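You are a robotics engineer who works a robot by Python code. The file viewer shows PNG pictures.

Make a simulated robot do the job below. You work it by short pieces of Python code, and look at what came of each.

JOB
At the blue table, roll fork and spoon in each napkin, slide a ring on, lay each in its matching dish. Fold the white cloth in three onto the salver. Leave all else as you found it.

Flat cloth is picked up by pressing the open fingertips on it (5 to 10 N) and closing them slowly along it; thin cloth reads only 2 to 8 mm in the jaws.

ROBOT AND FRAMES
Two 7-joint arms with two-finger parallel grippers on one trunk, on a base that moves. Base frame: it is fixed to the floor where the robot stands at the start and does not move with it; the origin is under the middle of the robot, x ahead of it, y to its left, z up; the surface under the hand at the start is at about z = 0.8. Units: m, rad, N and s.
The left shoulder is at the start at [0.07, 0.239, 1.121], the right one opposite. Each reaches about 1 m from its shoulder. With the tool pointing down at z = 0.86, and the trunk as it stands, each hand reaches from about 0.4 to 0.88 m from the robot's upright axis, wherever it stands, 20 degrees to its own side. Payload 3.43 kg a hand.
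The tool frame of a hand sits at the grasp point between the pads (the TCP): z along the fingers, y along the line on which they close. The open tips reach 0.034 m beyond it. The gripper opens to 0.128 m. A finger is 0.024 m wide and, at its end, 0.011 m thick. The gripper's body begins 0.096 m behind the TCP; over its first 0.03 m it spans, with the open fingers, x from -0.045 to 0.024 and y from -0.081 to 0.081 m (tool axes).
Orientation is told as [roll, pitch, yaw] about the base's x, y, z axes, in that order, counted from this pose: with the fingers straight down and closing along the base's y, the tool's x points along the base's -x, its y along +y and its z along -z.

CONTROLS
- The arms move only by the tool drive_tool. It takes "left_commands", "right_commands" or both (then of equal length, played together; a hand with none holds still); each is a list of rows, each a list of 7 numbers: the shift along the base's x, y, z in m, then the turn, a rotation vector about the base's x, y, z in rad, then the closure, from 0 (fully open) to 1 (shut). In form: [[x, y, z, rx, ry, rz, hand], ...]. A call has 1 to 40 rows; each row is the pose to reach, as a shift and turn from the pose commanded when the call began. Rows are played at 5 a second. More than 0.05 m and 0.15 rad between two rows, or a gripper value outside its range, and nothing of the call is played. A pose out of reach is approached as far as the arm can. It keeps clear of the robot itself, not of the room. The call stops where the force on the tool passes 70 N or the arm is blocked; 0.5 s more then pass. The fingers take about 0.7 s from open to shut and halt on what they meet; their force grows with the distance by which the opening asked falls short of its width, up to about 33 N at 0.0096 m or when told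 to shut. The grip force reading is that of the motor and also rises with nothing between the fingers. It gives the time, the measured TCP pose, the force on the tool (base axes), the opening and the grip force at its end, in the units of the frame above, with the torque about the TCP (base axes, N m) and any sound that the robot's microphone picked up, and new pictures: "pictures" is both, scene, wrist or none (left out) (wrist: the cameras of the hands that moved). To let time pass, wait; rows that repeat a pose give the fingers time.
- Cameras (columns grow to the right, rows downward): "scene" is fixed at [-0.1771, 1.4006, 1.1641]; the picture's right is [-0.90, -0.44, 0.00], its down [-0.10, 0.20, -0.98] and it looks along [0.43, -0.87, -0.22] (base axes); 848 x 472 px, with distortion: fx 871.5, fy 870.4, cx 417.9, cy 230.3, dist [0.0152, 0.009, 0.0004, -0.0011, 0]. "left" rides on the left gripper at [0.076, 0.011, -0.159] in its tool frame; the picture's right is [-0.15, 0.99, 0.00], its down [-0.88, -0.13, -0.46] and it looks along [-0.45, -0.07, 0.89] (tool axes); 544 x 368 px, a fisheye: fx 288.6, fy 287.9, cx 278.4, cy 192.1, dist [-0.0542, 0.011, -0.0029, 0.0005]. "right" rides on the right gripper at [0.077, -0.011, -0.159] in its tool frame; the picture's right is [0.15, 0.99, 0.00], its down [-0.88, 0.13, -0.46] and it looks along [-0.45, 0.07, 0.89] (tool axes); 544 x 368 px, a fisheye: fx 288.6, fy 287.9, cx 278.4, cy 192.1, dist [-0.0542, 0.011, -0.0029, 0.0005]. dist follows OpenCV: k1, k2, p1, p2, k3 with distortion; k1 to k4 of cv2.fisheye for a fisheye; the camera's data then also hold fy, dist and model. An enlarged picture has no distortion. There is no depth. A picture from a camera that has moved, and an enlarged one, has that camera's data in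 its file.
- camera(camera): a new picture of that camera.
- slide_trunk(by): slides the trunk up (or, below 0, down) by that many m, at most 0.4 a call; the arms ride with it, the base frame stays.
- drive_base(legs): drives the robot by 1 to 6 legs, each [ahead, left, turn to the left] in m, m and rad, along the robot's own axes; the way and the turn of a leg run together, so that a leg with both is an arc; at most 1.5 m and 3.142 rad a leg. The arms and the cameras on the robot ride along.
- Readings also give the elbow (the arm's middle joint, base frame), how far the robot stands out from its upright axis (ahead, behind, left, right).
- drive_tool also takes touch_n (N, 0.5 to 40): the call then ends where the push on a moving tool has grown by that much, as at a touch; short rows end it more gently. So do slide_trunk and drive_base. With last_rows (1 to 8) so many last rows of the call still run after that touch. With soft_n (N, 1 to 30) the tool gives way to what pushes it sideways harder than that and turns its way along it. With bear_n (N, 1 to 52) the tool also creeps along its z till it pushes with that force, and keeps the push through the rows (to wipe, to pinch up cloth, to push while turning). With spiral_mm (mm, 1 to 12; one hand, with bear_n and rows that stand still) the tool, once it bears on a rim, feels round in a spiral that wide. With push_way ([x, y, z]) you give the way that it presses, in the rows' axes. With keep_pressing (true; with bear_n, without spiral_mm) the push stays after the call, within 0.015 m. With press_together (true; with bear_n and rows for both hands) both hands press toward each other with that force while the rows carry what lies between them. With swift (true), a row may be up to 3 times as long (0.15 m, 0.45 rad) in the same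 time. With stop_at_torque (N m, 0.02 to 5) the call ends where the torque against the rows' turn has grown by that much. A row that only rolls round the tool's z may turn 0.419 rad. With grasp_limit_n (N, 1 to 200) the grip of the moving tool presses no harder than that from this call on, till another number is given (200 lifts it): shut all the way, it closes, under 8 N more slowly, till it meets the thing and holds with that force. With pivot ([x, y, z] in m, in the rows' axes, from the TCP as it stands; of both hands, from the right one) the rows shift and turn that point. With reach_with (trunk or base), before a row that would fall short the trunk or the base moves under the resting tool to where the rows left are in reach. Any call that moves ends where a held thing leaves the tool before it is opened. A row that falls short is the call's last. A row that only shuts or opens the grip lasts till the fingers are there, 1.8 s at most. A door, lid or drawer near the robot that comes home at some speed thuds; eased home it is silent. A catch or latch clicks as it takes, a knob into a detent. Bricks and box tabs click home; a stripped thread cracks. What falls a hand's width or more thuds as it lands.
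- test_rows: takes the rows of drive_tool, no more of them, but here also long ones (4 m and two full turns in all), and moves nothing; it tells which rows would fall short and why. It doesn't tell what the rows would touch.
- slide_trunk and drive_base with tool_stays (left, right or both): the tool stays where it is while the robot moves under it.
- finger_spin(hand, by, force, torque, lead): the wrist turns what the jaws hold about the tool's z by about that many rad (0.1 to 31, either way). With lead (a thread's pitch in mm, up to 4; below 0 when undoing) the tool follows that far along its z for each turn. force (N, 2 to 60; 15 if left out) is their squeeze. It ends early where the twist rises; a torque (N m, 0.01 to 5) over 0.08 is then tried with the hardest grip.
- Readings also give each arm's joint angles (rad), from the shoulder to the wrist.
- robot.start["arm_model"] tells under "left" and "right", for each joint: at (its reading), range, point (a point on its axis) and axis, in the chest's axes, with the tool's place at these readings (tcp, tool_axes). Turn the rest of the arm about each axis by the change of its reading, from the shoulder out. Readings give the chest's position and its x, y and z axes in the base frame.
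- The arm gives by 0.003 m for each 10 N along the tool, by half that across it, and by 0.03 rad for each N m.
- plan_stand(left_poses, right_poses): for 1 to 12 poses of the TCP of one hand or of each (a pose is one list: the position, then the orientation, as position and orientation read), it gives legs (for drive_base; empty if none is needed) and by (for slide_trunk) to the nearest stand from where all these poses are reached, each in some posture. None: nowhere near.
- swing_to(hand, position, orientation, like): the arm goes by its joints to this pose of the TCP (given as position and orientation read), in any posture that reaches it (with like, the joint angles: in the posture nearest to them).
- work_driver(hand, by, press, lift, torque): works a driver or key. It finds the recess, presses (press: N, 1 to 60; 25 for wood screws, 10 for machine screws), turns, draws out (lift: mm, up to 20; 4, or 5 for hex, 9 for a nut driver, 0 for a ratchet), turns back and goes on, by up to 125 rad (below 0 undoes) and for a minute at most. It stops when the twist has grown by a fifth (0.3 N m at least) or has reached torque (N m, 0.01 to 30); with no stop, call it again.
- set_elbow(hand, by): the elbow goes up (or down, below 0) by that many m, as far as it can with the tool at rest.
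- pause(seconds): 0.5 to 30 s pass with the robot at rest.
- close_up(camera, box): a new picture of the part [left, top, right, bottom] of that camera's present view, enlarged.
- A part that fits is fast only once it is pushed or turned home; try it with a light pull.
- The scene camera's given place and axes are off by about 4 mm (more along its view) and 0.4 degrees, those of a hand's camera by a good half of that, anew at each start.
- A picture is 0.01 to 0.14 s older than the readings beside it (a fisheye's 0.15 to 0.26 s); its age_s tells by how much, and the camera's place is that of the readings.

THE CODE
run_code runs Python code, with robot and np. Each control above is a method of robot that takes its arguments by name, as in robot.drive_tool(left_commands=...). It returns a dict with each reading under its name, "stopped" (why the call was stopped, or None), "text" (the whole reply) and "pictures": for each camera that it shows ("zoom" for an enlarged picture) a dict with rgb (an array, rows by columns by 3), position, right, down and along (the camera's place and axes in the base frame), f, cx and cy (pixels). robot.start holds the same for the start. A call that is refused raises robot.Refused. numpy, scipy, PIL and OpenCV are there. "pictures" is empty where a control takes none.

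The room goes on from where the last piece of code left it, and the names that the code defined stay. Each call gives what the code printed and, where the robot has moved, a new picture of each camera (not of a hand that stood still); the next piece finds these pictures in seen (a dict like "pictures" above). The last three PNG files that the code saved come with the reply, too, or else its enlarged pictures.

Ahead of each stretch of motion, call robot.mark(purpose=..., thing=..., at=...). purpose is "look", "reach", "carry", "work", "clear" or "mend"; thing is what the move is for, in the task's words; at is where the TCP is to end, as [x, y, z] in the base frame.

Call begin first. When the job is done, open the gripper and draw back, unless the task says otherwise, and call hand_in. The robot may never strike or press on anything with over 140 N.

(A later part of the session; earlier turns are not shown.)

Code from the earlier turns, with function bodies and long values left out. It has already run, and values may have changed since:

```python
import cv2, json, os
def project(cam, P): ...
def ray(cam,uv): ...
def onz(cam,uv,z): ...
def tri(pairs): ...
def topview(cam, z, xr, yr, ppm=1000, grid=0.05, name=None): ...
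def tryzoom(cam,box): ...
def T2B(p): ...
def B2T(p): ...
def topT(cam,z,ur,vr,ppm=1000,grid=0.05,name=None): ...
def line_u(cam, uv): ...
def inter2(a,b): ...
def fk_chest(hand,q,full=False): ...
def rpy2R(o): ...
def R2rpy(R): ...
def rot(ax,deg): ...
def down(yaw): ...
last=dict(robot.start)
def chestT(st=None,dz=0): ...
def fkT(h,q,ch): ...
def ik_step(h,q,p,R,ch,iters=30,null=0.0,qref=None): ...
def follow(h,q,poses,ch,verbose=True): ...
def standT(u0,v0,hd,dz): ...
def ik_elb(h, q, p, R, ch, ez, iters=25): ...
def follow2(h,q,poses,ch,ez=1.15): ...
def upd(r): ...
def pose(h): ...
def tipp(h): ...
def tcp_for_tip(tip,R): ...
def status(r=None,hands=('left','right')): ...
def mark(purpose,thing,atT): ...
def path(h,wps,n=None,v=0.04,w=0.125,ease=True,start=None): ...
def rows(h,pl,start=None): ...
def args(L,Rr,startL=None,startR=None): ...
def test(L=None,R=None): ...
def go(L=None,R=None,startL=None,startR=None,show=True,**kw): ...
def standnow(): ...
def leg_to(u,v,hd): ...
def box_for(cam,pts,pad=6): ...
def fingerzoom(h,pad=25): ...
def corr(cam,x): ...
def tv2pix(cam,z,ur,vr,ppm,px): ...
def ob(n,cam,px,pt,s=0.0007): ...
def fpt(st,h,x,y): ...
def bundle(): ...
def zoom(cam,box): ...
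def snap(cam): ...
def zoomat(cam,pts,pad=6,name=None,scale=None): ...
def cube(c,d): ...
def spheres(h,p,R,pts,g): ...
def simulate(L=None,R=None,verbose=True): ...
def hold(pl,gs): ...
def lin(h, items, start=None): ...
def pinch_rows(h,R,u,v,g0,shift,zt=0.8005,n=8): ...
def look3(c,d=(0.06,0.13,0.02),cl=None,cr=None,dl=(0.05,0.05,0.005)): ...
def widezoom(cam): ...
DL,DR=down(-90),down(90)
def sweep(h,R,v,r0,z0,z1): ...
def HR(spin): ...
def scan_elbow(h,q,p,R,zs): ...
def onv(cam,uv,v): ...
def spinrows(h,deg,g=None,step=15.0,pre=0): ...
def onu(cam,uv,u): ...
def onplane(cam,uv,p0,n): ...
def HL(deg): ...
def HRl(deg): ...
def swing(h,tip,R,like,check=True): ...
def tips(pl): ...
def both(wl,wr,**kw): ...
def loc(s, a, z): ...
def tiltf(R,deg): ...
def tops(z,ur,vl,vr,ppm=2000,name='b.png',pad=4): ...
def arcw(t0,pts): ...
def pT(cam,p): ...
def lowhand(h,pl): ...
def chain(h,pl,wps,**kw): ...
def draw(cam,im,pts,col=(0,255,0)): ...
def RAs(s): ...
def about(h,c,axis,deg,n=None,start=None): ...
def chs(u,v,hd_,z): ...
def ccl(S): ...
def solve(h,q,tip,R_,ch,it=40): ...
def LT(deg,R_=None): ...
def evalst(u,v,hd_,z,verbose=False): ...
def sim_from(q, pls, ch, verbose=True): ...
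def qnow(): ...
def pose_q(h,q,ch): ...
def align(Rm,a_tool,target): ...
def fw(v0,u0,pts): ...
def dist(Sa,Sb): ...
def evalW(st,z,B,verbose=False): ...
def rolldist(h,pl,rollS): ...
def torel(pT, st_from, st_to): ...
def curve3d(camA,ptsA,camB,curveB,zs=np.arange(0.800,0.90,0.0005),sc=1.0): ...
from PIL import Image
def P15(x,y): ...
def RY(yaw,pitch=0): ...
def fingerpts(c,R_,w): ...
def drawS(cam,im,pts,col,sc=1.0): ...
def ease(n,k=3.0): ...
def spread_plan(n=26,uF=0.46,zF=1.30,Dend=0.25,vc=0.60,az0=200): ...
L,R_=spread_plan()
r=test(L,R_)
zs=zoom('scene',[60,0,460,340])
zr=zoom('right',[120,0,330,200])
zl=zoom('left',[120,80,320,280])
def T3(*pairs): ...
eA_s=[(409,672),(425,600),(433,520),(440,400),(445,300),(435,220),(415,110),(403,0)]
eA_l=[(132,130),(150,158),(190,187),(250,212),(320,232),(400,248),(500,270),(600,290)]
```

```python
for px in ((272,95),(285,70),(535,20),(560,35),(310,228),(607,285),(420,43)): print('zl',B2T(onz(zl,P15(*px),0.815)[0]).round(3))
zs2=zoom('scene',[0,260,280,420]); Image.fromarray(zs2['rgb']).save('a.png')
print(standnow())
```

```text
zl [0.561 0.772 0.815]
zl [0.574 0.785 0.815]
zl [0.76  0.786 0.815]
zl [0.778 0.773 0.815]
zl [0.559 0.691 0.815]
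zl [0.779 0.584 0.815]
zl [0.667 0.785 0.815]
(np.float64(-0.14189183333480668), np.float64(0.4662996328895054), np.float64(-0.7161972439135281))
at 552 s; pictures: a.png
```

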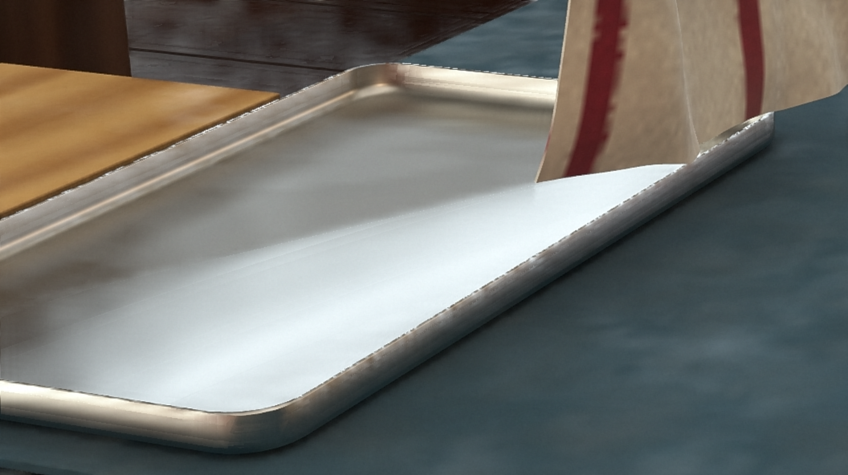

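```python
VL,VR=0.729,0.477
HLn,HRn=0.399,0.432
def two(wps,lean=None,**kw):
    wl=[];wr=[]
    for w in wps:
        u,dz,le=w[:3]; ex=tuple(w[3:])
        wl.append(((u,VL,0.801+HLn+dz),LT(le),0.0)+ex); wr.append(((u,VR,0.801+HRn+dz),LT(le),0.0)+ex)
    return both(wl,wr,**kw)
L,R_=two([(0.432,0.03,40,6),(0.43,0.008,40,2.5),(0.47,-0.012,41,3),(0.52,-0.035,42,3),(0.55,-0.055,43,2.5)])
print(np.round(tips(R_),3))
simulate(L,R_); r=test(L,R_)
if 'every row' in r['text']:
    mark('carry','white cloth',R_[-1][0]); go(L,R_)
```

```text
[[0.457 0.474 1.298]
 [0.451 0.475 1.294]
 [0.446 0.476 1.289]
 [0.441 0.476 1.283]
 [0.437 0.477 1.277]
 [0.434 0.477 1.27 ]
 [0.432 0.477 1.263]
 [0.431 0.477 1.254]
 [0.43  0.477 1.245]
 [0.432 0.477 1.237]
 [0.444 0.477 1.231]
 [0.461 0.477 1.225]
 [0.477 0.477 1.218]
 [0.494 0.477 1.211]
 [0.51  0.477 1.203]
 [0.525 0.477 1.195]
 [0.537 0.477 1.187]
 [0.546 0.477 1.181]
 [0.55  0.477 1.178]]
arm-arm min 0.098 at row 0, end 0.102; counter 0.601; lowest link z {'left': np.float64(1.178), 'right': np.float64(1.211)}
   left [ 1.49  0.95 -1.49  2.13  0.84 -1.34 -0.31] elbow [0.21 1.03 1.33]
   right [ 2.14  0.1  -2.19  1.88  1.15 -1.03 -2.77] elbow [0.3  0.2  1.56]
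TEST 19 19 every row is in reach
t 556.3 stopped: None {}
  left tip [0.5505 0.7291 1.145 ] z [ 0.686 -0.003 -0.728] y [0.728 0.002 0.686] w 0.0019 gf 19.4 F [ 0.27 -2.26  0.  ] M [0.334 0.002 0.24 ]
       q [1.485, 0.949, -1.471, 2.142, 0.829, -1.358, -0.307] elbow [0.209 1.031 1.328]
  right tip [0.5497 0.4772 1.1775] z [ 0.678  0.004 -0.735] y [0.735 0.001 0.678] w 0.0019 gf 20.2 F [-0.46  1.68  0.8 ] M [-0.179  0.087 -0.17 ]
       q [1.841, 0.248, -1.813, 1.895, 1.007, -1.393, -2.969] elbow [0.331 0.146 1.454]
at 557 s; pictures: scene, right, left
```

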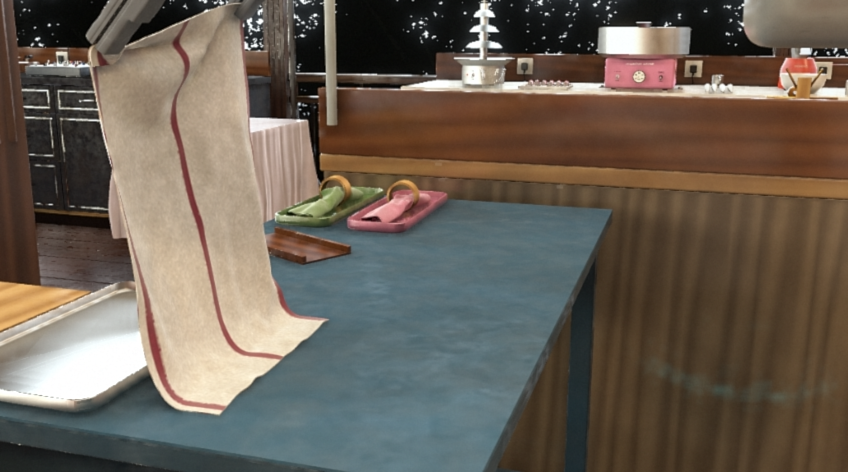

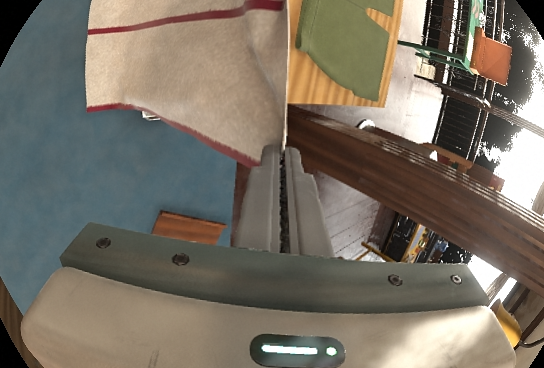

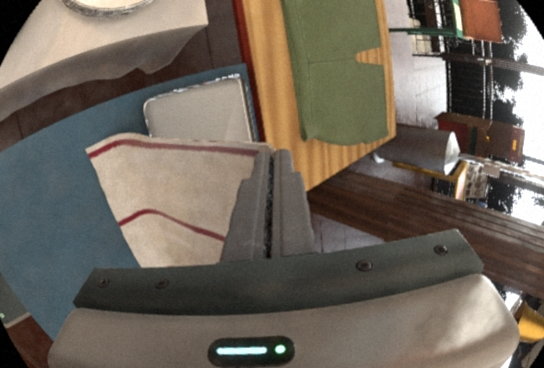

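```python
zs=zoom('scene',[130,270,350,430]); Image.fromarray(zs['rgb']).save('a.png')
zs2=zoom('scene',[60,0,280,124]); Image.fromarray(zs2['rgb']).save('b.png')
zl=zoom('left',[70,110,230,270]); zr=zoom('right',[60,0,220,160])
Image.fromarray(np.hstack([zl['rgb'],zr['rgb']])).save('c.png')
```

```text
at 558 s; pictures: a.png, b.png, c.png
```

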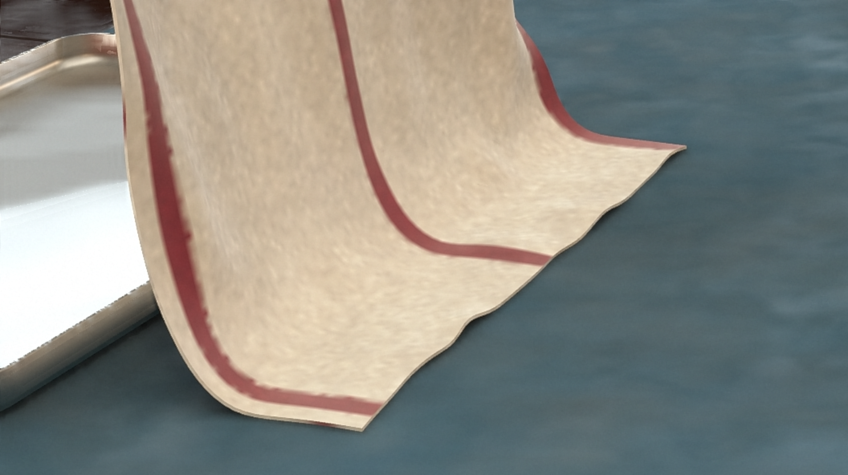

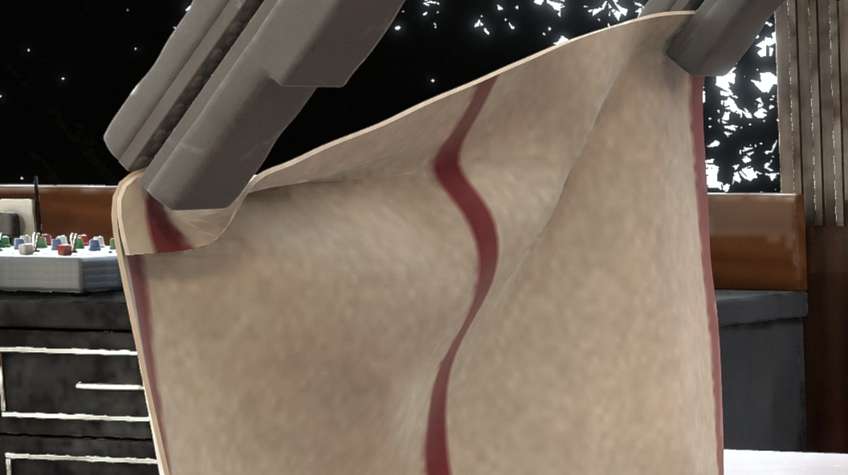

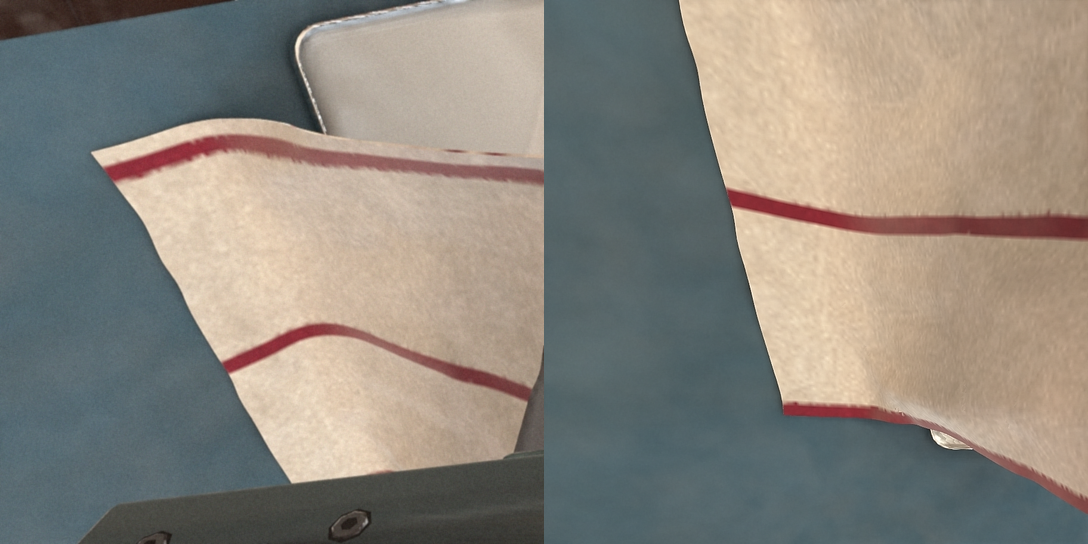

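```python
def OZ(c,px,z=0.802): return B2T(onz(c,px,z)[0]).round(4)
print('C3',OZ(zs,(362,430)),OZ(zl,(91,152)),B2T(tri([(zs,(362,430)),(zl,(91,152))])[0]).round(4))
print('mid',OZ(zs,(548,261)),OZ(zl,(226,368)),OZ(zr,(730-544,197)))
print('C4',OZ(zs,(686,147)),OZ(zr,(784-544,415)),B2T(tri([(zs,(686,147)),(zr,(240,415))])[0]).round(4))
print('edge A',OZ(zs,(260,417)),OZ(zl,(160,130)))
print('edge B',OZ(zr,(860-544,418)))
print('mid',OZ(zs,(450,250)),OZ(zl,(290,335)),OZ(zr,(830-544,220)))
for px in ((125,254),(185,250),(215,240),(250,180),(112,215),(135,175)): print(px,onv(zs2,px,0.74).round(3))
```

```text
C3 [0.4418 0.7398 0.802 ] [0.4434 0.7425 0.802 ] [0.4422 0.7418 0.8026]
mid [0.4509 0.5882 0.802 ] [0.4528 0.5922 0.802 ] [0.451  0.5919 0.802 ]
C4 [0.4541 0.4506 0.802 ] [0.4539 0.4512 0.802 ] [0.4539 0.4512 0.8022]
edge A [0.478  0.7415 0.802 ] [0.4781 0.7449 0.802 ]
edge B [0.5059 0.4496 0.802 ]
mid [0.4912 0.5896 0.802 ] [0.4952 0.5953 0.802 ] [0.5062 0.5922 0.802 ]
(125, 254) [[0.554 0.74  1.125]]
(185, 250) [[0.537 0.74  1.126]]
(215, 240) [[0.528 0.74  1.129]]
(250, 180) [[0.518 0.74  1.143]]
(112, 215) [[0.556 0.74  1.134]]
(135, 175) [[0.549 0.74  1.144]]
at 558 s; pictures: none, as the robot has not moved
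```

```python
q0=qnow(); print(chestT())
for base,zc in (((-0.03,0.5,0),1.348),((-0.03,0.5,0),1.18),((-0.03,0.49,8),1.18),((-0.03,0.49,-8),1.18)):
    ch2=chs(*base,zc); Q3=dict(q0); print('base',base,zc)
    for (u,z,le) in ((0.55,1.16,43),(0.66,1.05,43),(0.76,0.95,43),(0.68,0.90,30),(0.62,0.81,0),(0.46,0.802,0),(0.60,0.95,0),(0.76,0.82,0)):
        out=[]
        for h,v in (('left',0.725),('right',0.47)):
            q,e,s,pts=solve(h,Q3[h],(u,v,z),LT(le),ch2); Q3[h]=q; out.append((np.round(q,2).tolist(),float(round(e,3))))
        print('  ',u,z,le,out)
print({k:v for k,v in last.items() if 'out' in k or 'stand' in k})
```

```text
(array([[ 0.9999,  0.0142,  0.0042],
       [-0.0142,  0.9999,  0.0013],
       [-0.0042, -0.0013,  1.    ]]), array([-0.1387,  0.4681,  1.3476]))
base (-0.03, 0.5, 0) 1.348
   0.55 1.16 43 [([1.53, 0.93, -1.49, 2.48, 0.84, -1.59, -0.04], 0.0), ([1.67, 0.34, -1.65, 2.29, 0.91, -1.75, -2.8], 0.0)]
   0.66 1.05 43 [([1.3, 0.84, -1.52, 2.1, 0.61, -1.33, -0.2], 0.0), ([1.63, 0.32, -1.94, 1.95, 0.73, -1.36, -2.86], 0.0)]
   0.76 0.95 43 [([1.19, 0.69, -1.55, 1.66, 0.54, -1.04, -0.3], 0.0), ([1.59, 0.17, -2.19, 1.51, 0.72, -0.97, -2.86], 0.0)]
   0.68 0.9 30 [([1.17, 0.72, -1.59, 1.75, 0.72, -1.13, -0.34], 0.0), ([1.62, 0.15, -2.28, 1.6, 0.94, -0.9, -2.86], 0.0)]
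   0.62 0.81 0 [([1.16, 0.58, -1.63, 1.38, 1.28, -1.24, -0.71], 0.0), ([1.38, 0.14, -2.07, 1.21, 1.57, -1.02, -3.0], 0.178)]
   0.46 0.802 0 [([1.07, 0.78, -1.7, 1.92, 1.06, -1.26, -0.33], 0.0), ([1.46, 0.18, -2.24, 1.76, 1.28, -0.93, -3.0], 0.0)]
   0.6 0.95 0 [([1.35, 0.69, -1.6, 1.65, 1.39, -1.42, -0.59], 0.0), ([1.55, 0.26, -1.9, 1.5, 1.57, -1.24, -3.0], 0.139)]
   0.76 0.82 0 [([1.22, 0.18, -1.55, 0.45, 1.46, -1.24, -1.29], 0.0), ([1.23, -0.16, -1.71, 0.26, 1.57, -1.2, -3.0], 0.399)]
base (-0.03, 0.5, 0) 1.18
   0.55 1.16 43 [([1.9, 0.9, -1.36, 2.35, 1.3, -1.66, -0.16], 0.0), ([2.23, 0.35, -1.74, 2.17, 1.38, -1.45, -2.88], 0.0)]
   0.66 1.05 43 [([1.59, 0.84, -1.4, 2.13, 0.96, -1.5, -0.31], 0.0), ([2.1, 0.28, -2.04, 1.96, 1.15, -1.18, -2.9], 0.0)]
   0.76 0.95 43 [([1.41, 0.74, -1.44, 1.8, 0.8, -1.27, -0.43], 0.0), ([1.97, 0.16, -2.27, 1.64, 1.06, -0.9, -2.92], 0.0)]
   0.68 0.9 30 [([1.39, 0.78, -1.46, 1.9, 0.97, -1.38, -0.41], 0.0), ([2.02, 0.12, -2.35, 1.75, 1.3, -0.82, -2.95], 0.0)]
   0.62 0.81 0 [([1.36, 0.66, -1.52, 1.6, 1.41, -1.5, -0.64], 0.0), ([1.54, 0.26, -1.8, 1.44, 1.57, -1.33, -3.0], 0.157)]
   0.46 0.802 0 [([1.31, 0.86, -1.57, 2.15, 1.32, -1.5, -0.27], 0.0), ([1.77, 0.24, -2.14, 1.99, 1.55, -1.02, -3.0], 0.006)]
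   0.6 0.95 0 [([1.61, 0.71, -1.53, 1.71, 1.61, -1.63, -0.57], 0.0), ([1.57, 0.3, -1.47, 1.55, 1.57, -1.67, -3.0], 0.138)]
   0.76 0.82 0 [([1.42, 0.37, -1.53, 0.88, 1.48, -1.48, -1.06], 0.0), ([1.46, -0.01, -1.65, 0.64, 1.57, -1.44, -3.0], 0.321)]
base (-0.03, 0.49, 8) 1.18
   0.55 1.16 43 [([1.85, 0.75, -1.34, 2.25, 1.26, -1.61, -0.23], 0.0), ([2.14, 0.48, -1.64, 2.25, 1.38, -1.64, -2.83], 0.0)]
   0.66 1.05 43 [([1.59, 0.68, -1.41, 2.02, 0.96, -1.44, -0.37], 0.0), ([2.02, 0.47, -1.94, 2.07, 1.1, -1.38, -2.89], 0.0)]
   0.76 0.95 43 [([1.43, 0.55, -1.45, 1.67, 0.82, -1.22, -0.5], 0.0), ([1.93, 0.37, -2.2, 1.76, 0.98, -1.06, -2.91], 0.0)]
   0.68 0.9 30 [([1.41, 0.6, -1.48, 1.78, 0.99, -1.34, -0.49], 0.0), ([1.97, 0.34, -2.27, 1.86, 1.19, -0.99, -2.9], 0.0)]
   0.62 0.81 0 [([1.38, 0.48, -1.54, 1.46, 1.41, -1.5, -0.72], 0.0), ([1.57, 0.43, -1.85, 1.58, 1.57, -1.29, -3.0], 0.127)]
   0.46 0.802 0 [([1.34, 0.69, -1.59, 2.04, 1.34, -1.5, -0.35], 0.0), ([1.59, 0.47, -1.93, 2.09, 1.42, -1.26, -2.94], 0.0)]
   0.6 0.95 0 [([1.62, 0.52, -1.55, 1.57, 1.62, -1.62, -0.66], 0.0), ([1.56, 0.47, -1.45, 1.68, 1.57, -1.69, -3.0], 0.109)]
   0.76 0.82 0 [([1.44, 0.09, -1.55, 0.55, 1.5, -1.47, -1.25], 0.0), ([1.48, 0.24, -1.67, 0.91, 1.57, -1.42, -3.0], 0.27)]
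base (-0.03, 0.49, -8) 1.18
   0.55 1.16 43 [([1.94, 1.1, -1.36, 2.43, 1.35, -1.71, -0.16], 0.0), ([2.3, 0.18, -1.81, 2.05, 1.41, -1.28, -2.92], 0.0)]
   0.66 1.05 43 [([1.58, 1.07, -1.38, 2.23, 0.98, -1.51, -0.29], 0.0), ([2.16, 0.06, -2.1, 1.83, 1.22, -1.01, -2.92], 0.0)]
   0.76 0.95 43 [([1.4, 0.96, -1.43, 1.91, 0.8, -1.27, -0.39], 0.0), ([2.0, -0.09, -2.33, 1.48, 1.2, -0.76, -2.97], 0.0)]
   0.68 0.9 30 [([1.38, 1.0, -1.46, 2.01, 0.98, -1.36, -0.37], 0.0), ([2.07, -0.15, -2.44, 1.6, 1.49, -0.64, -3.0], 0.012)]
   0.62 0.81 0 [([1.34, 0.89, -1.52, 1.72, 1.42, -1.47, -0.6], 0.0), ([1.51, 0.04, -1.77, 1.26, 1.57, -1.37, -3.0], 0.188)]
   0.46 0.802 0 [([1.28, 1.08, -1.56, 2.25, 1.31, -1.47, -0.25], 0.0), ([1.69, 0.1, -2.02, 1.86, 1.57, -1.12, -3.0], 0.037)]
   0.6 0.95 0 [([1.6, 0.93, -1.52, 1.83, 1.61, -1.64, -0.54], 0.0), ([1.59, 0.09, -1.49, 1.38, 1.57, -1.66, -3.0], 0.166)]
   0.76 0.82 0 [([1.4, 0.63, -1.51, 1.09, 1.47, -1.48, -0.97], 0.0), ([1.45, -0.32, -1.63, 0.25, 1.57, -1.42, -3.0], 0.397)]
{'stands out': [0.7, 0.3, 0.64, 0.38], "right joints allow a turn about the tool's z of": [6.283, -0.349], "left joints allow a turn about the tool's z of": [3.142, -4.189], 'right hand out of reach, approached as far as the arm can': 'row 3 (row 3: joint 6, 7 at its end (1 is at the shoulder); short by 0.005 m and 0.0 rad)'}
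at 558 s; pictures: none, as the robot has not moved
```

```python
L,R_=two([(0.603,-0.12,44,4),(0.664,-0.185,45,4)])
simulate(L,R_); r=test(L,R_)
if 'every row' in r['text']:
    mark('work','white cloth',R_[-1][0]); go(L,R_)
    print(leg_to(-0.03,0.5,0))
```

```text
arm-arm min 0.102 at row 4, end 0.102; counter 0.601; lowest link z {'left': np.float64(1.043), 'right': np.float64(1.076)}
   left [ 1.29  0.78 -1.53  1.69  0.63 -1.03 -0.38] elbow [0.25 0.98 1.26]
   right [ 1.83  0.02 -2.31  1.47  0.96 -0.87 -2.83] elbow [0.34 0.24 1.44]
TEST 10 10 every row is in reach
t 560.1 stopped: None {}
  left tip [0.664  0.7287 1.0142] z [ 0.705  0.001 -0.71 ] y [0.709 0.004 0.705] w 0.0019 gf 19.3 F [ 0.42 -1.98 -0.1 ] M [0.274 0.01  0.19 ]
       q [1.288, 0.782, -1.525, 1.705, 0.625, -1.051, -0.379] elbow [0.247 0.978 1.259]
  right tip [0.6642 0.4763 1.0483] z [ 0.707 -0.005 -0.707] y [0.707 0.    0.707] w 0.0019 gf 19.7 F [-0.29  1.46  0.6 ] M [-0.138  0.091 -0.14 ]
       q [1.688, 0.131, -2.049, 1.494, 0.843, -1.066, -2.995] elbow [0.349 0.192 1.384]
[0.11167974911165879, 0.034399252260831015, 0.012499999999999985]
at 561 s; pictures: scene, right, left
```

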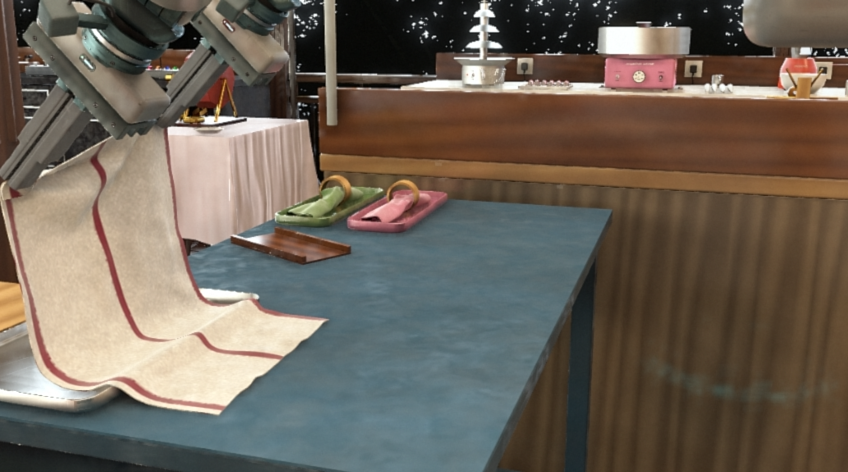

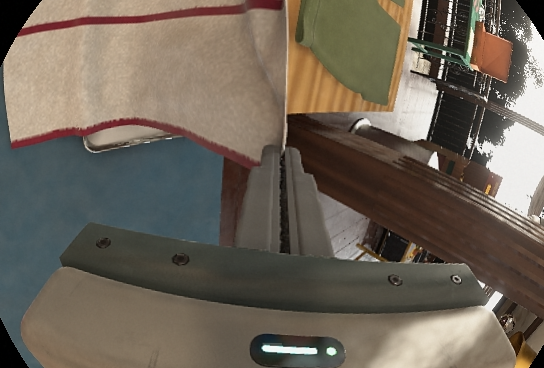

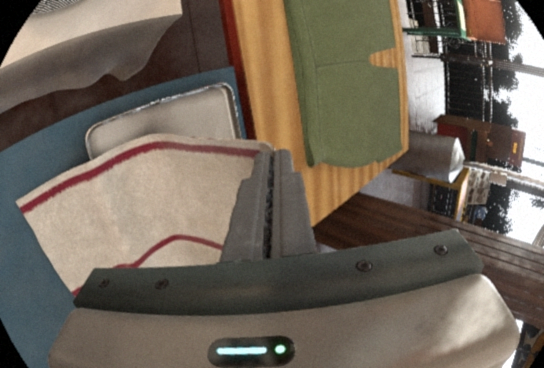

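```python
mark('work','white cloth',pose('right')[0])
r=upd(robot.drive_base(legs=[leg_to(-0.03,0.495,0)],tool_stays='both')); status(r); print(r['text'][:400]); print(standnow(),chestT()[1])
```

```text
t 563.6 stopped: None {}
  left tip [0.6645 0.7284 1.0147] z [ 0.705  0.003 -0.71 ] y [0.709 0.006 0.705] w 0.0019 gf 19.4 F [ 1.12 -1.98 -1.  ] M [ 0.301 -0.014  0.2  ]
       q [1.246, 0.846, -1.555, 2.073, 0.496, -1.276, -0.164] elbow [0.331 1.033 1.25 ]
  right tip [0.6657 0.4761 1.0487] z [ 0.708 -0.003 -0.706] y [0.706 0.004 0.708] w 0.0019 gf 19.5 F [-0.31  1.36  0.7 ] M [-0.113  0.128 -0.13 ]
       q [1.728, 0.248, -2.073, 1.927, 0.726, -1.285, -2.742] elbow [0.457 0.177 1.399]
t: 563.6
left_position: [0.5282, 0.8135, 1.0388]
left_orientation: [0.782, -0.002, -1.419]
left_ft_force: [1.4, -1.8, -1.0]
left_wrist_torque: [0.3, 0.03, 0.2]
left_gripper_width: 0.0019
left_grip_force: 19.4
left_joint angles: [1.246, 0.846, -1.555, 2.073, 0.496, -1.276, -0.164]
left_elbow: [0.178, 1.07, 1.25]
right_position: [0.5658, 0.5642, 1.0727]
right_orientation: [0.787, -0.005, -1.424]
rig
(np.float64(-0.030909679301278643), np.float64(0.4960227129129191), np.float64(0.028647889756541187)) [-0.0257  0.4955  1.3481]
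at 564 s; pictures: scene
```

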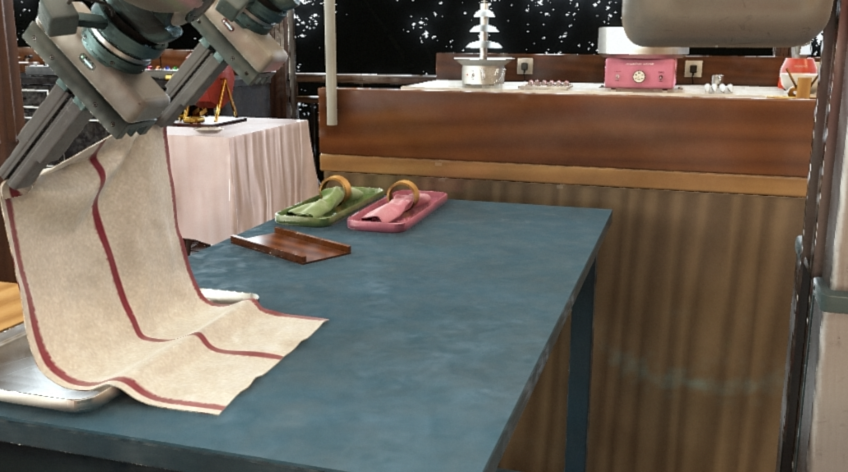

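```python
VL,VR=0.7295,0.4775
wr=[((0.72,VR,0.992),LT(45),0,3),((0.752,VR,0.955),LT(45),0,2.5),((0.727,VR,0.924),LT(45),0,2.5),((0.683,VR,0.893),LT(45),0,3),((0.650,VR,0.864),LT(45),0,2.5),((0.635,VR,0.848),LT(45),0,1.5)]
wl=[((0.72,VL,0.959),LT(42),0,3),((0.748,VL,0.922),LT(34),0,2.5),((0.730,VL,0.895),LT(24),0,2.5),((0.697,VL,0.871),LT(10),0,3),((0.671,VL,0.853),LT(0),0,2.5),((0.660,VL,0.845),LT(-5),0,1.5)]
L,R_=both(wl,wr)
print(np.linalg.norm(tips(L)-tips(R_),axis=1).round(4))
simulate(L,R_); r=test(L,R_)
```

```text
[0.2545 0.2543 0.2542 0.2542 0.2542 0.2542 0.2541 0.2539 0.2537 0.2535 0.2534 0.2534 0.2532 0.2531 0.2531 0.2532 0.2533]
arm-arm min 0.101 at row 2, end 0.143; counter 0.544; lowest link z {'left': np.float64(0.953), 'right': np.float64(0.876)}
   left [ 1.24  0.49 -1.6   1.12  1.43 -1.34 -0.92] elbow [0.41 0.9  1.22]
   right [ 1.37  0.17 -2.21  1.71  0.39 -1.24 -2.59] elbow [0.45 0.21 1.24]
TEST 17 17 every row is in reach
at 564 s; pictures: scene
```

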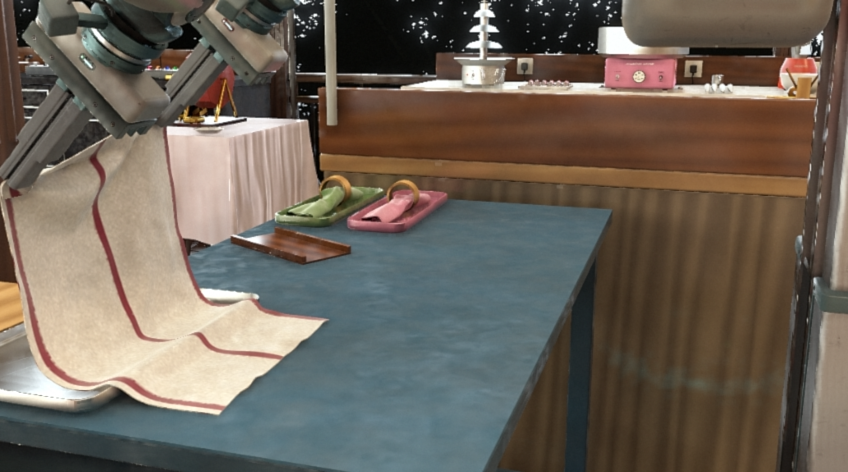

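```python
mark('work','white cloth',R_[-1][0]); go(L,R_)
zs=zoom('scene',[0,260,240,420]); Image.fromarray(cv2.resize(zs['rgb'],None,fx=1.5,fy=1.5,interpolation=cv2.INTER_CUBIC)).save('a.png')
zl=zoom('left',[150,60,420,260]); zr=zoom('right',[150,20,420,260])
Image.fromarray(np.hstack([zl['rgb'],zr['rgb']])).save('c.png')
```

```text
t 568.4 stopped: None {}
  left tip [0.6612 0.7298 0.8453] z [-0.087  0.003 -0.996] y [ 0.996 -0.003 -0.087] w 0.0019 gf 19.0 F [-0.07  0.21  0.1 ] M [-0.037 -0.045  0.   ]
       q [1.236, 0.492, -1.588, 1.145, 1.419, -1.358, -0.902] elbow [0.41  0.907 1.218]
  right tip [0.6351 0.4778 0.8477] z [ 0.706  0.003 -0.708] y [ 0.708 -0.001  0.706] w 0.0019 gf 20.2 F [-0.22  1.25  1.  ] M [-0.123  0.129 -0.15 ]
       q [1.37, 0.175, -2.206, 1.728, 0.382, -1.251, -2.588] elbow [0.453 0.206 1.244]
at 568 s; pictures: scene, right, left, a.png, c.png
```

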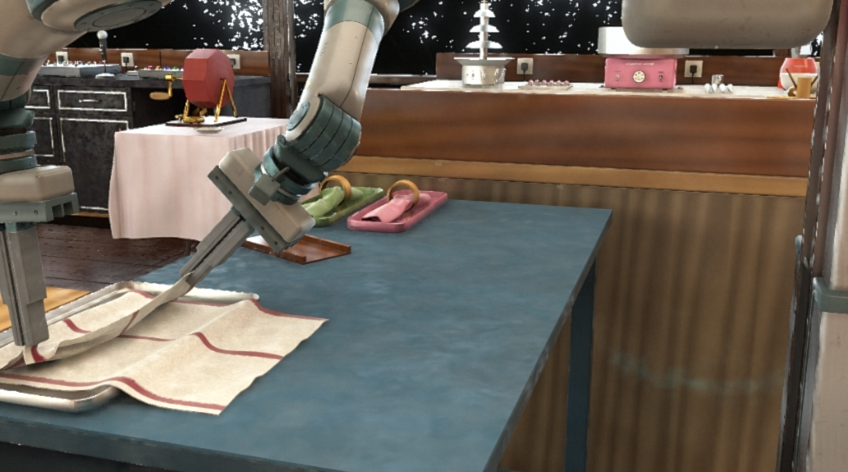

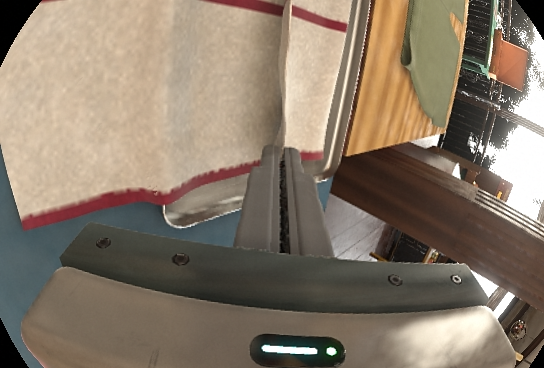

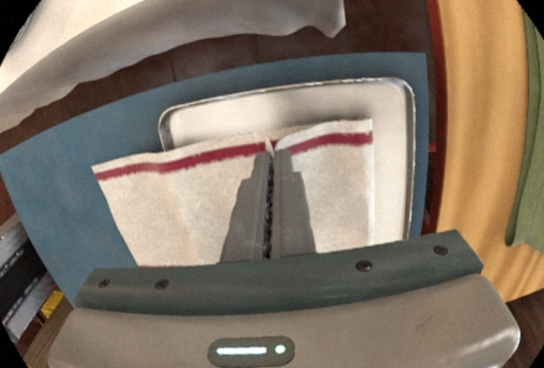

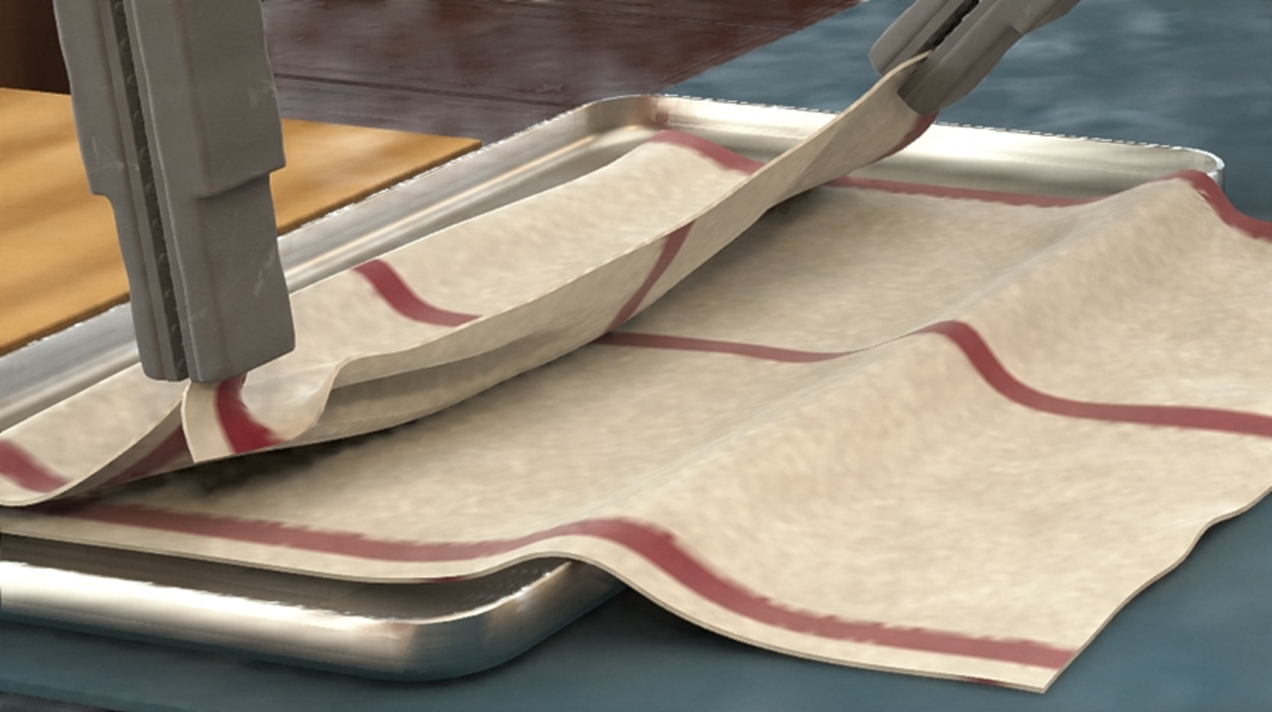

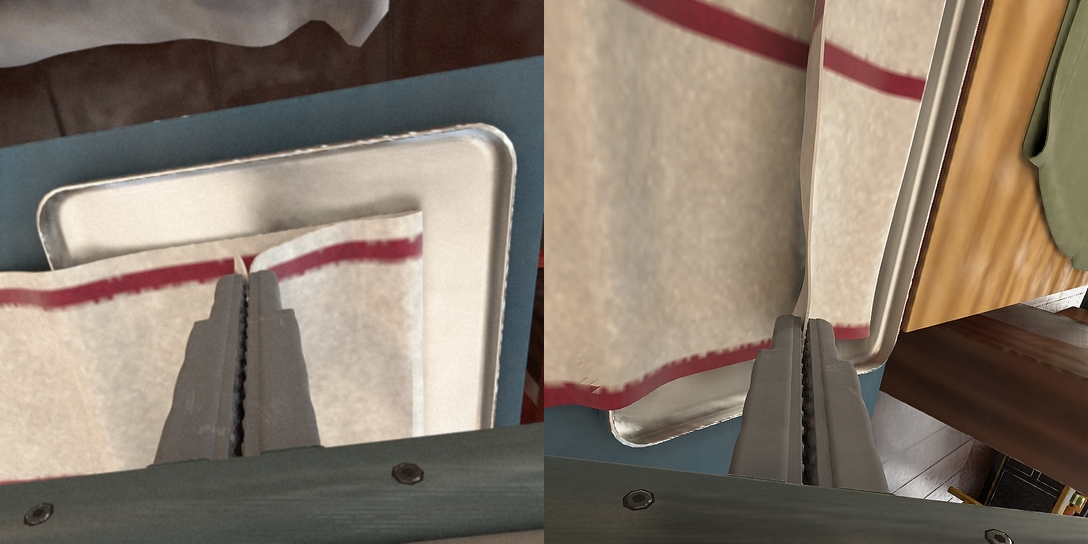

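```python
for z in (0.812,0.818):
    print(z,'L',OZ(zl,(422,212),z),OZ(zl,(413,428),z),'R',OZ(zr,(870-544,335),z),OZ(zr,(922-544,88),z))
print('fold R corner',B2T(tri([(zs,P15(660,130)),(zr,(868-544,338))])[0]).round(4),'mid',B2T(tri([(zs,P15(367,262)),(zr,(922-544,88))])[0]).round(4))
print('flap corner',B2T(tri([(zs,P15(195,461)),(zl,(237,256))])[0]).round(4))
print('edge A bottom',[OZ(zl,p,0.806) for p in ((120,258),(230,238),(300,227))])
print('edge A top',[OZ(zl,p,0.815) for p in ((330,223),(380,215))])
print('edge B',[OZ(zr,(p[0]-544,p[1]),0.806) for p in ((680,378),(750,358))])
print('rim',[OZ(zl,p,0.815) for p in ((37,215),(517,160),(495,420),(300,150))])
```

```text
0.812 L [0.7405 0.7497 0.812 ] [0.736  0.6284 0.812 ] R [0.746 0.452 0.812] [0.7415 0.5983 0.812 ]
0.818 L [0.7392 0.7511 0.818 ] [0.7348 0.6331 0.818 ] R [0.7367 0.4557 0.818 ] [0.7323 0.5967 0.818 ]
fold R corner [0.7405 0.4517 0.8147] mid [0.7294 0.5961 0.8203]
flap corner [0.6559 0.7444 0.8288]
edge A bottom [array([0.5919, 0.7446, 0.806 ]), array([0.6503, 0.7476, 0.806 ]), array([0.685 , 0.7485, 0.806 ])]
edge A top [array([0.6991, 0.7508, 0.815 ]), array([0.7215, 0.7515, 0.815 ])]
edge B [array([0.5977, 0.4507, 0.806 ]), array([0.6417, 0.4527, 0.806 ])]
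rim [array([0.5611, 0.7728, 0.815 ]), array([0.7783, 0.767 , 0.815 ]), array([0.7786, 0.6325, 0.815 ]), array([0.6889, 0.7838, 0.815 ])]
at 568 s; pictures: none, as the robot has not moved
```

```python
def trace(pts,v):
    P=np.array([onv(zs,P15(*p),vv)[0] for p,vv in zip(pts,np.broadcast_to(v,len(pts)))]); print(P[:,[0,2]].round(4).tolist(),'len',np.linalg.norm(np.diff(P,axis=0),axis=1).sum().round(4)); return P
A_top=trace([(187,385),(178,408),(155,435),(110,470),(60,497),(25,505),(0,502)],0.746)
A_bot=trace([(0,531),(200,560),(330,575),(400,580),(480,572),(520,558),(550,552),(600,565),(640,590),(680,615),(730,638),(780,655),(900,673),(1043,690)],np.linspace(0.747,0.740,14))
Mid=trace([(690,222),(668,265),(640,300),(610,330)],0.597)
Mid2=trace([(367,262),(390,290),(420,312),(450,319),(475,318)],0.596)
Mid3=trace([(600,338),(700,346),(800,357),(860,350),(920,330),(950,325),(975,350),(1010,390),(1060,407),(1150,413),(1270,425)],0.591)
B=trace([(660,130),(700,143),(730,158),(760,165)],0.452)
B2=trace([(935,115),(915,140),(880,160),(840,175)],0.458)
```

```text
[[0.6539, 0.8481], [0.6571, 0.8422], [0.6643, 0.8349], [0.678, 0.8247], [0.6931, 0.8163], [0.7035, 0.813], [0.7107, 0.8128]] len 0.0694
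[[0.7106, 0.806], [0.6548, 0.8061], [0.6197, 0.8069], [0.6013, 0.808], [0.5801, 0.8125], [0.5696, 0.817], [0.562, 0.8192], [0.5496, 0.8176], [0.5402, 0.8128], [0.5307, 0.808], [0.5187, 0.804], [0.5066, 0.8015], [0.4772, 0.8013], [0.4427, 0.8021]] len 0.2731
[[0.6266, 0.8428], [0.6342, 0.8303], [0.6436, 0.8197], [0.6536, 0.8103]] len 0.0425
[[0.7298, 0.8206], [0.7231, 0.8134], [0.7141, 0.8082], [0.7046, 0.8073], [0.6966, 0.8085]] len 0.0378
[[0.6615, 0.8051], [0.6306, 0.8064], [0.6003, 0.8068], [0.5821, 0.8109], [0.564, 0.8184], [0.5551, 0.8207], [0.5482, 0.8147], [0.5386, 0.805], [0.5243, 0.8021], [0.4986, 0.8036], [0.465, 0.8045]] len 0.2054
[[0.7404, 0.815], [0.7265, 0.8123], [0.7163, 0.8085], [0.7059, 0.8073]] len 0.0355
[[0.6407, 0.8309], [0.6479, 0.8225], [0.6602, 0.8152], [0.6742, 0.8091]] len 0.0406
at 568 s; pictures: none, as the robot has not moved
```

```python
VL,VR=0.7297,0.4777
L=lin('left',[((0.654,VL,0.838),LT(-6),0),((0.646,VL,0.829),LT(-7),0),((0.643,VL,0.823),LT(-7),0),((0.646,VL,0.817),LT(-4),0),((0.648,VL,0.8125),LT(-1),0),((0.648,VL,0.812),LT(0),0),
  ((0.645,VL,0.812),None,0.008),((0.641,VL,0.812),None,0.016),((0.637,VL,0.812),None,0.024),((0.633,VL,0.812),None,0.032),((0.630,VL,0.812),None,0.038),((0.630,VL,0.812),None,0.038),((0.630,VL,0.812),None,0.038)])
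R_=lin('right',[((0.631,VR,0.843),LT(45),0),((0.626,VR,0.836),None,0),((0.622,VR,0.830),None,0),((0.620,VR,0.826),None,0),((0.619,VR,0.824),None,0),((0.619,VR,0.824),None,0),
  ((0.619,VR,0.8245),None,0.006),((0.619,VR,0.825),None,0.012),((0.619,VR,0.825),None,0.014),((0.615,VR,0.826),None,0.014),((0.607,VR,0.830),None,0.014),((0.597,VR,0.840),None,0.014),((0.588,VR,0.852),None,0.014)])
simulate(L,R_); r=test(L,R_)
if 'every row' in r['text']:
    mark('work','white cloth',R_[5][0]); go(L,R_)
    zs=zoom('scene',[0,260,240,420]); Image.fromarray(cv2.resize(zs['rgb'],None,fx=1.5,fy=1.5,interpolation=cv2.INTER_CUBIC)).save('a.png')
    zl=zoom('left',[170,60,400,260]); zr=zoom('right',[170,0,420,230])
    Image.fromarray(np.hstack([zl['rgb'],zr['rgb']])).save('c.png')
```

```text
arm-arm min 0.131 at row 8, end 0.145; counter 0.532; lowest link z {'left': np.float64(0.925), 'right': np.float64(0.852)}
   left [ 1.17  0.57 -1.6   1.32  1.29 -1.25 -0.77] elbow [0.39 0.94 1.2 ]
   right [ 1.33  0.18 -2.19  1.84  0.35 -1.38 -2.56] elbow [0.45 0.2  1.23]
TEST 13 13 every row is in reach
t 571.5 stopped: None {}
  left tip [0.6293 0.73   0.8117] z [-0.002 -0.002 -1.   ] y [ 1.     0.003 -0.002] w 0.0381 gf 0.0 F [-0.15  1.03 -0.3 ] M [-0.16  -0.057 -0.01 ]
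       q [1.183, 0.576, -1.63, 1.344, 1.302, -1.236, -0.745] elbow [0.387 0.94  1.203]
  right tip [0.5885 0.4777 0.8521] z [ 0.706 -0.004 -0.708] y [0.708 0.006 0.706] w 0.0141 gf 0.0 F [0.01 1.41 0.9 ] M [-0.144  0.122 -0.15 ]
       q [1.358, 0.173, -2.218, 1.854, 0.358, -1.379, -2.532] elbow [0.451 0.206 1.238]
at 572 s; pictures: scene, right, left, a.png, c.png
```

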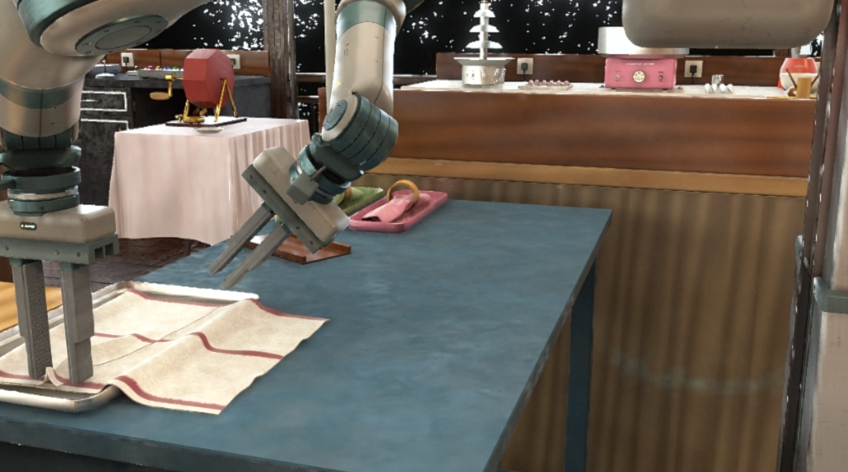

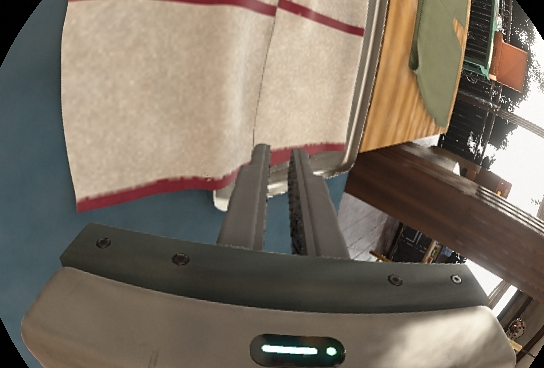

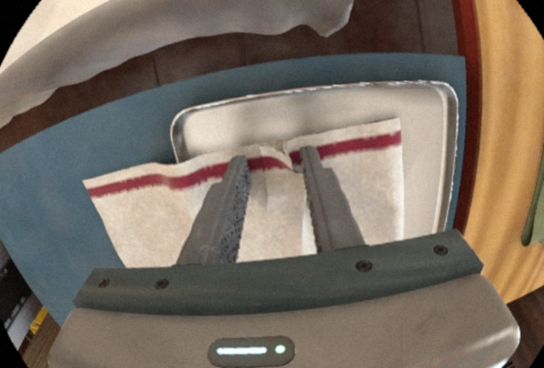

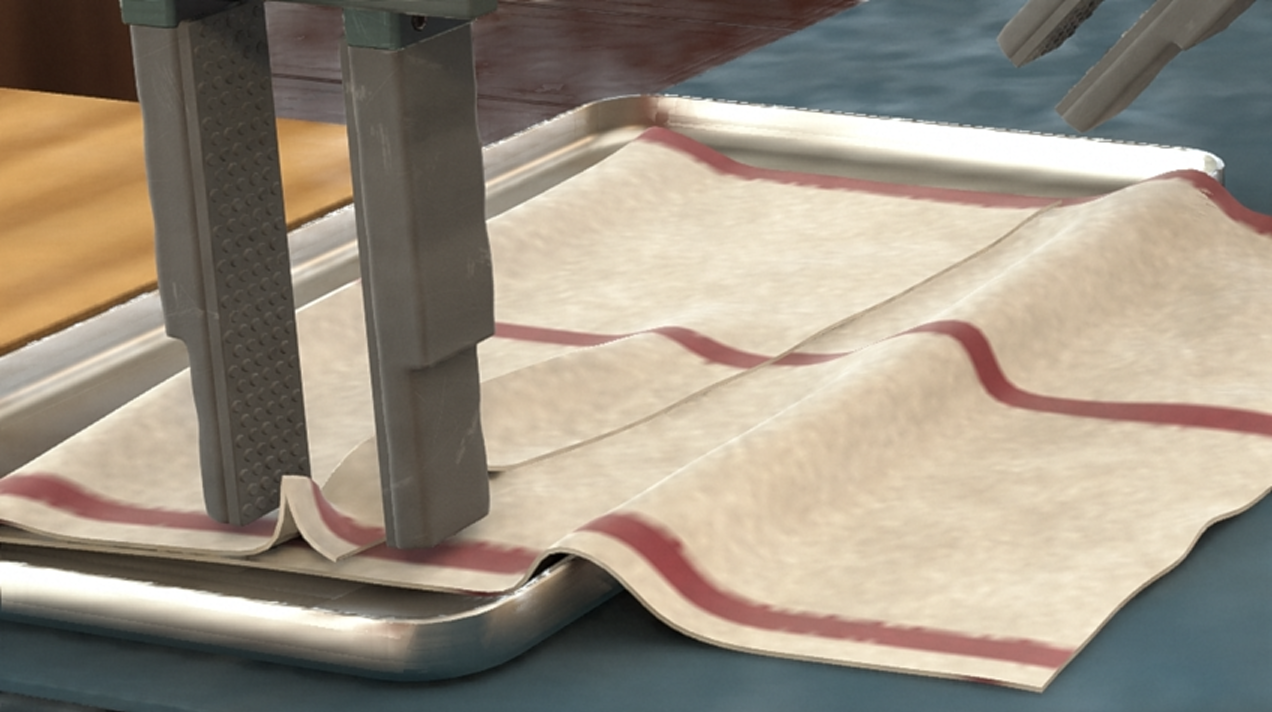

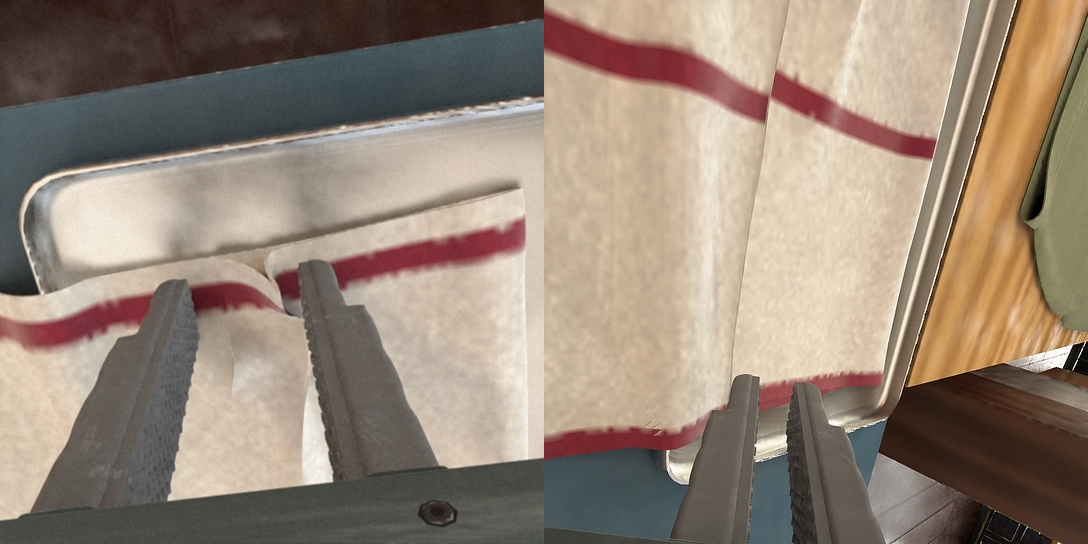

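```python
print('crest',B2T(tri([(zs,P15(284,477)),(zl,(268,262))])[0]).round(4))
P=trace([(0,521),(100,543),(240,556),(270,545),(284,500),(284,477),(300,525),(335,561)],0.747)
print('flap edge',[OZ(zs,P15(*p),0.809) for p in ((335,561),(500,469),(640,423),(775,360),(900,295),(1060,203))])
print('zr edge',[OZ(zr,(p[0]-544,p[1]),0.809) for p in ((788,0),(770,95),(750,210),(733,350))])
print('ridge',B2T(tri([(zs,P15(660,328)),(zr,(848-544,125))])[0]).round(4))
print('far fold',OZ(zl,(522,190),0.816),OZ(zr,(882-544,378),0.814),OZ(zr,(934-544,148),0.818))
print('C3',OZ(zs,P15(1043,690)))
print(DR.round(2),DL.round(2))
```

```text
crest [0.6364 0.7448 0.8259]
[[0.7103, 0.8085], [0.6821, 0.8068], [0.6431, 0.8088], [0.6344, 0.8126], [0.6294, 0.8241], [0.6288, 0.8296], [0.6257, 0.8186], [0.617, 0.8111]] len 0.1178
flap edge [array([0.6205, 0.743 , 0.809 ]), array([0.6207, 0.6851, 0.809 ]), array([0.6075, 0.6489, 0.809 ]), array([0.6017, 0.6   , 0.809 ]), array([0.5988, 0.5458, 0.809 ]), array([0.5988, 0.4609, 0.809 ])]
zr edge [array([0.6072, 0.6264, 0.809 ]), array([0.6038, 0.596 , 0.809 ]), array([0.6001, 0.5537, 0.809 ]), array([0.5995, 0.4903, 0.809 ])]
ridge [0.6432 0.5942 0.8147]
far fold [0.7228 0.7571 0.816 ] [0.7464 0.4587 0.814 ] [0.7274 0.6008 0.818 ]
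C3 [0.4427 0.7399 0.802 ]
[[-0. -1.  0.]
 [-1.  0.  0.]
 [ 0.  0. -1.]] [[-0.  1.  0.]
 [ 1.  0.  0.]
 [ 0.  0. -1.]]
at 572 s; pictures: none, as the robot has not moved
```

```python
VL=0.728
L=lin('left',[((0.630,VL,0.818),DL,0.038),((0.631,VL,0.828),None,0.038),((0.634,VL,0.837),None,0.028),((0.640,VL,0.840),None,0.014),((0.644,VL,0.838),None,0.003),((0.645,VL,0.833),None,0.002),
 ((0.643,VL,0.828),None,None),((0.640,VL,0.824),None,None),((0.637,VL,0.8205),None,None),((0.634,VL,0.8175),None,None),((0.631,VL,0.8155),None,None),((0.628,VL,0.814),None,None),((0.624,VL,0.8135),None,None),
 ((0.620,VL,0.8135),None,None),((0.616,VL,0.8138),None,None),((0.612,VL,0.816),None,None),((0.607,VL,0.823),None,None),((0.600,VL,0.835),None,0.006),((0.590,VL,0.848),None,0.016),((0.578,VL,0.856),None,0.028),((0.568,VL,0.859),None,0.036),((0.563,VL,0.860),None,0.036)])
R_=path('right',[((0.555,0.474,0.875),LT(28,rot('z',-55)@DL),0.025),((0.51,0.470,0.868),LT(12,rot('z',-120)@DL),0.036),((0.479,0.467,0.845),DR,0.036)],w=0.14)
print(len(L),len(R_))
n=max(len(L),len(R_)); L=L+[L[-1]]*(n-len(L))
simulate(L,R_); r=test(L,R_)
```

```text
22 25
arm-arm min 0.127 at row 17, end 0.171; counter 0.450; lowest link z {'left': np.float64(0.928), 'right': np.float64(0.884)}
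   left [ 1.21  0.71 -1.62  1.67  1.26 -1.32 -0.56] elbow [0.36 0.99 1.22]
   right [ 0.96  0.34 -1.41  1.77  1.   -1.63 -0.2 ] elbow [0.38 0.14 1.11]
TEST 25 25 every row is in reach
at 572 s; pictures: scene
```

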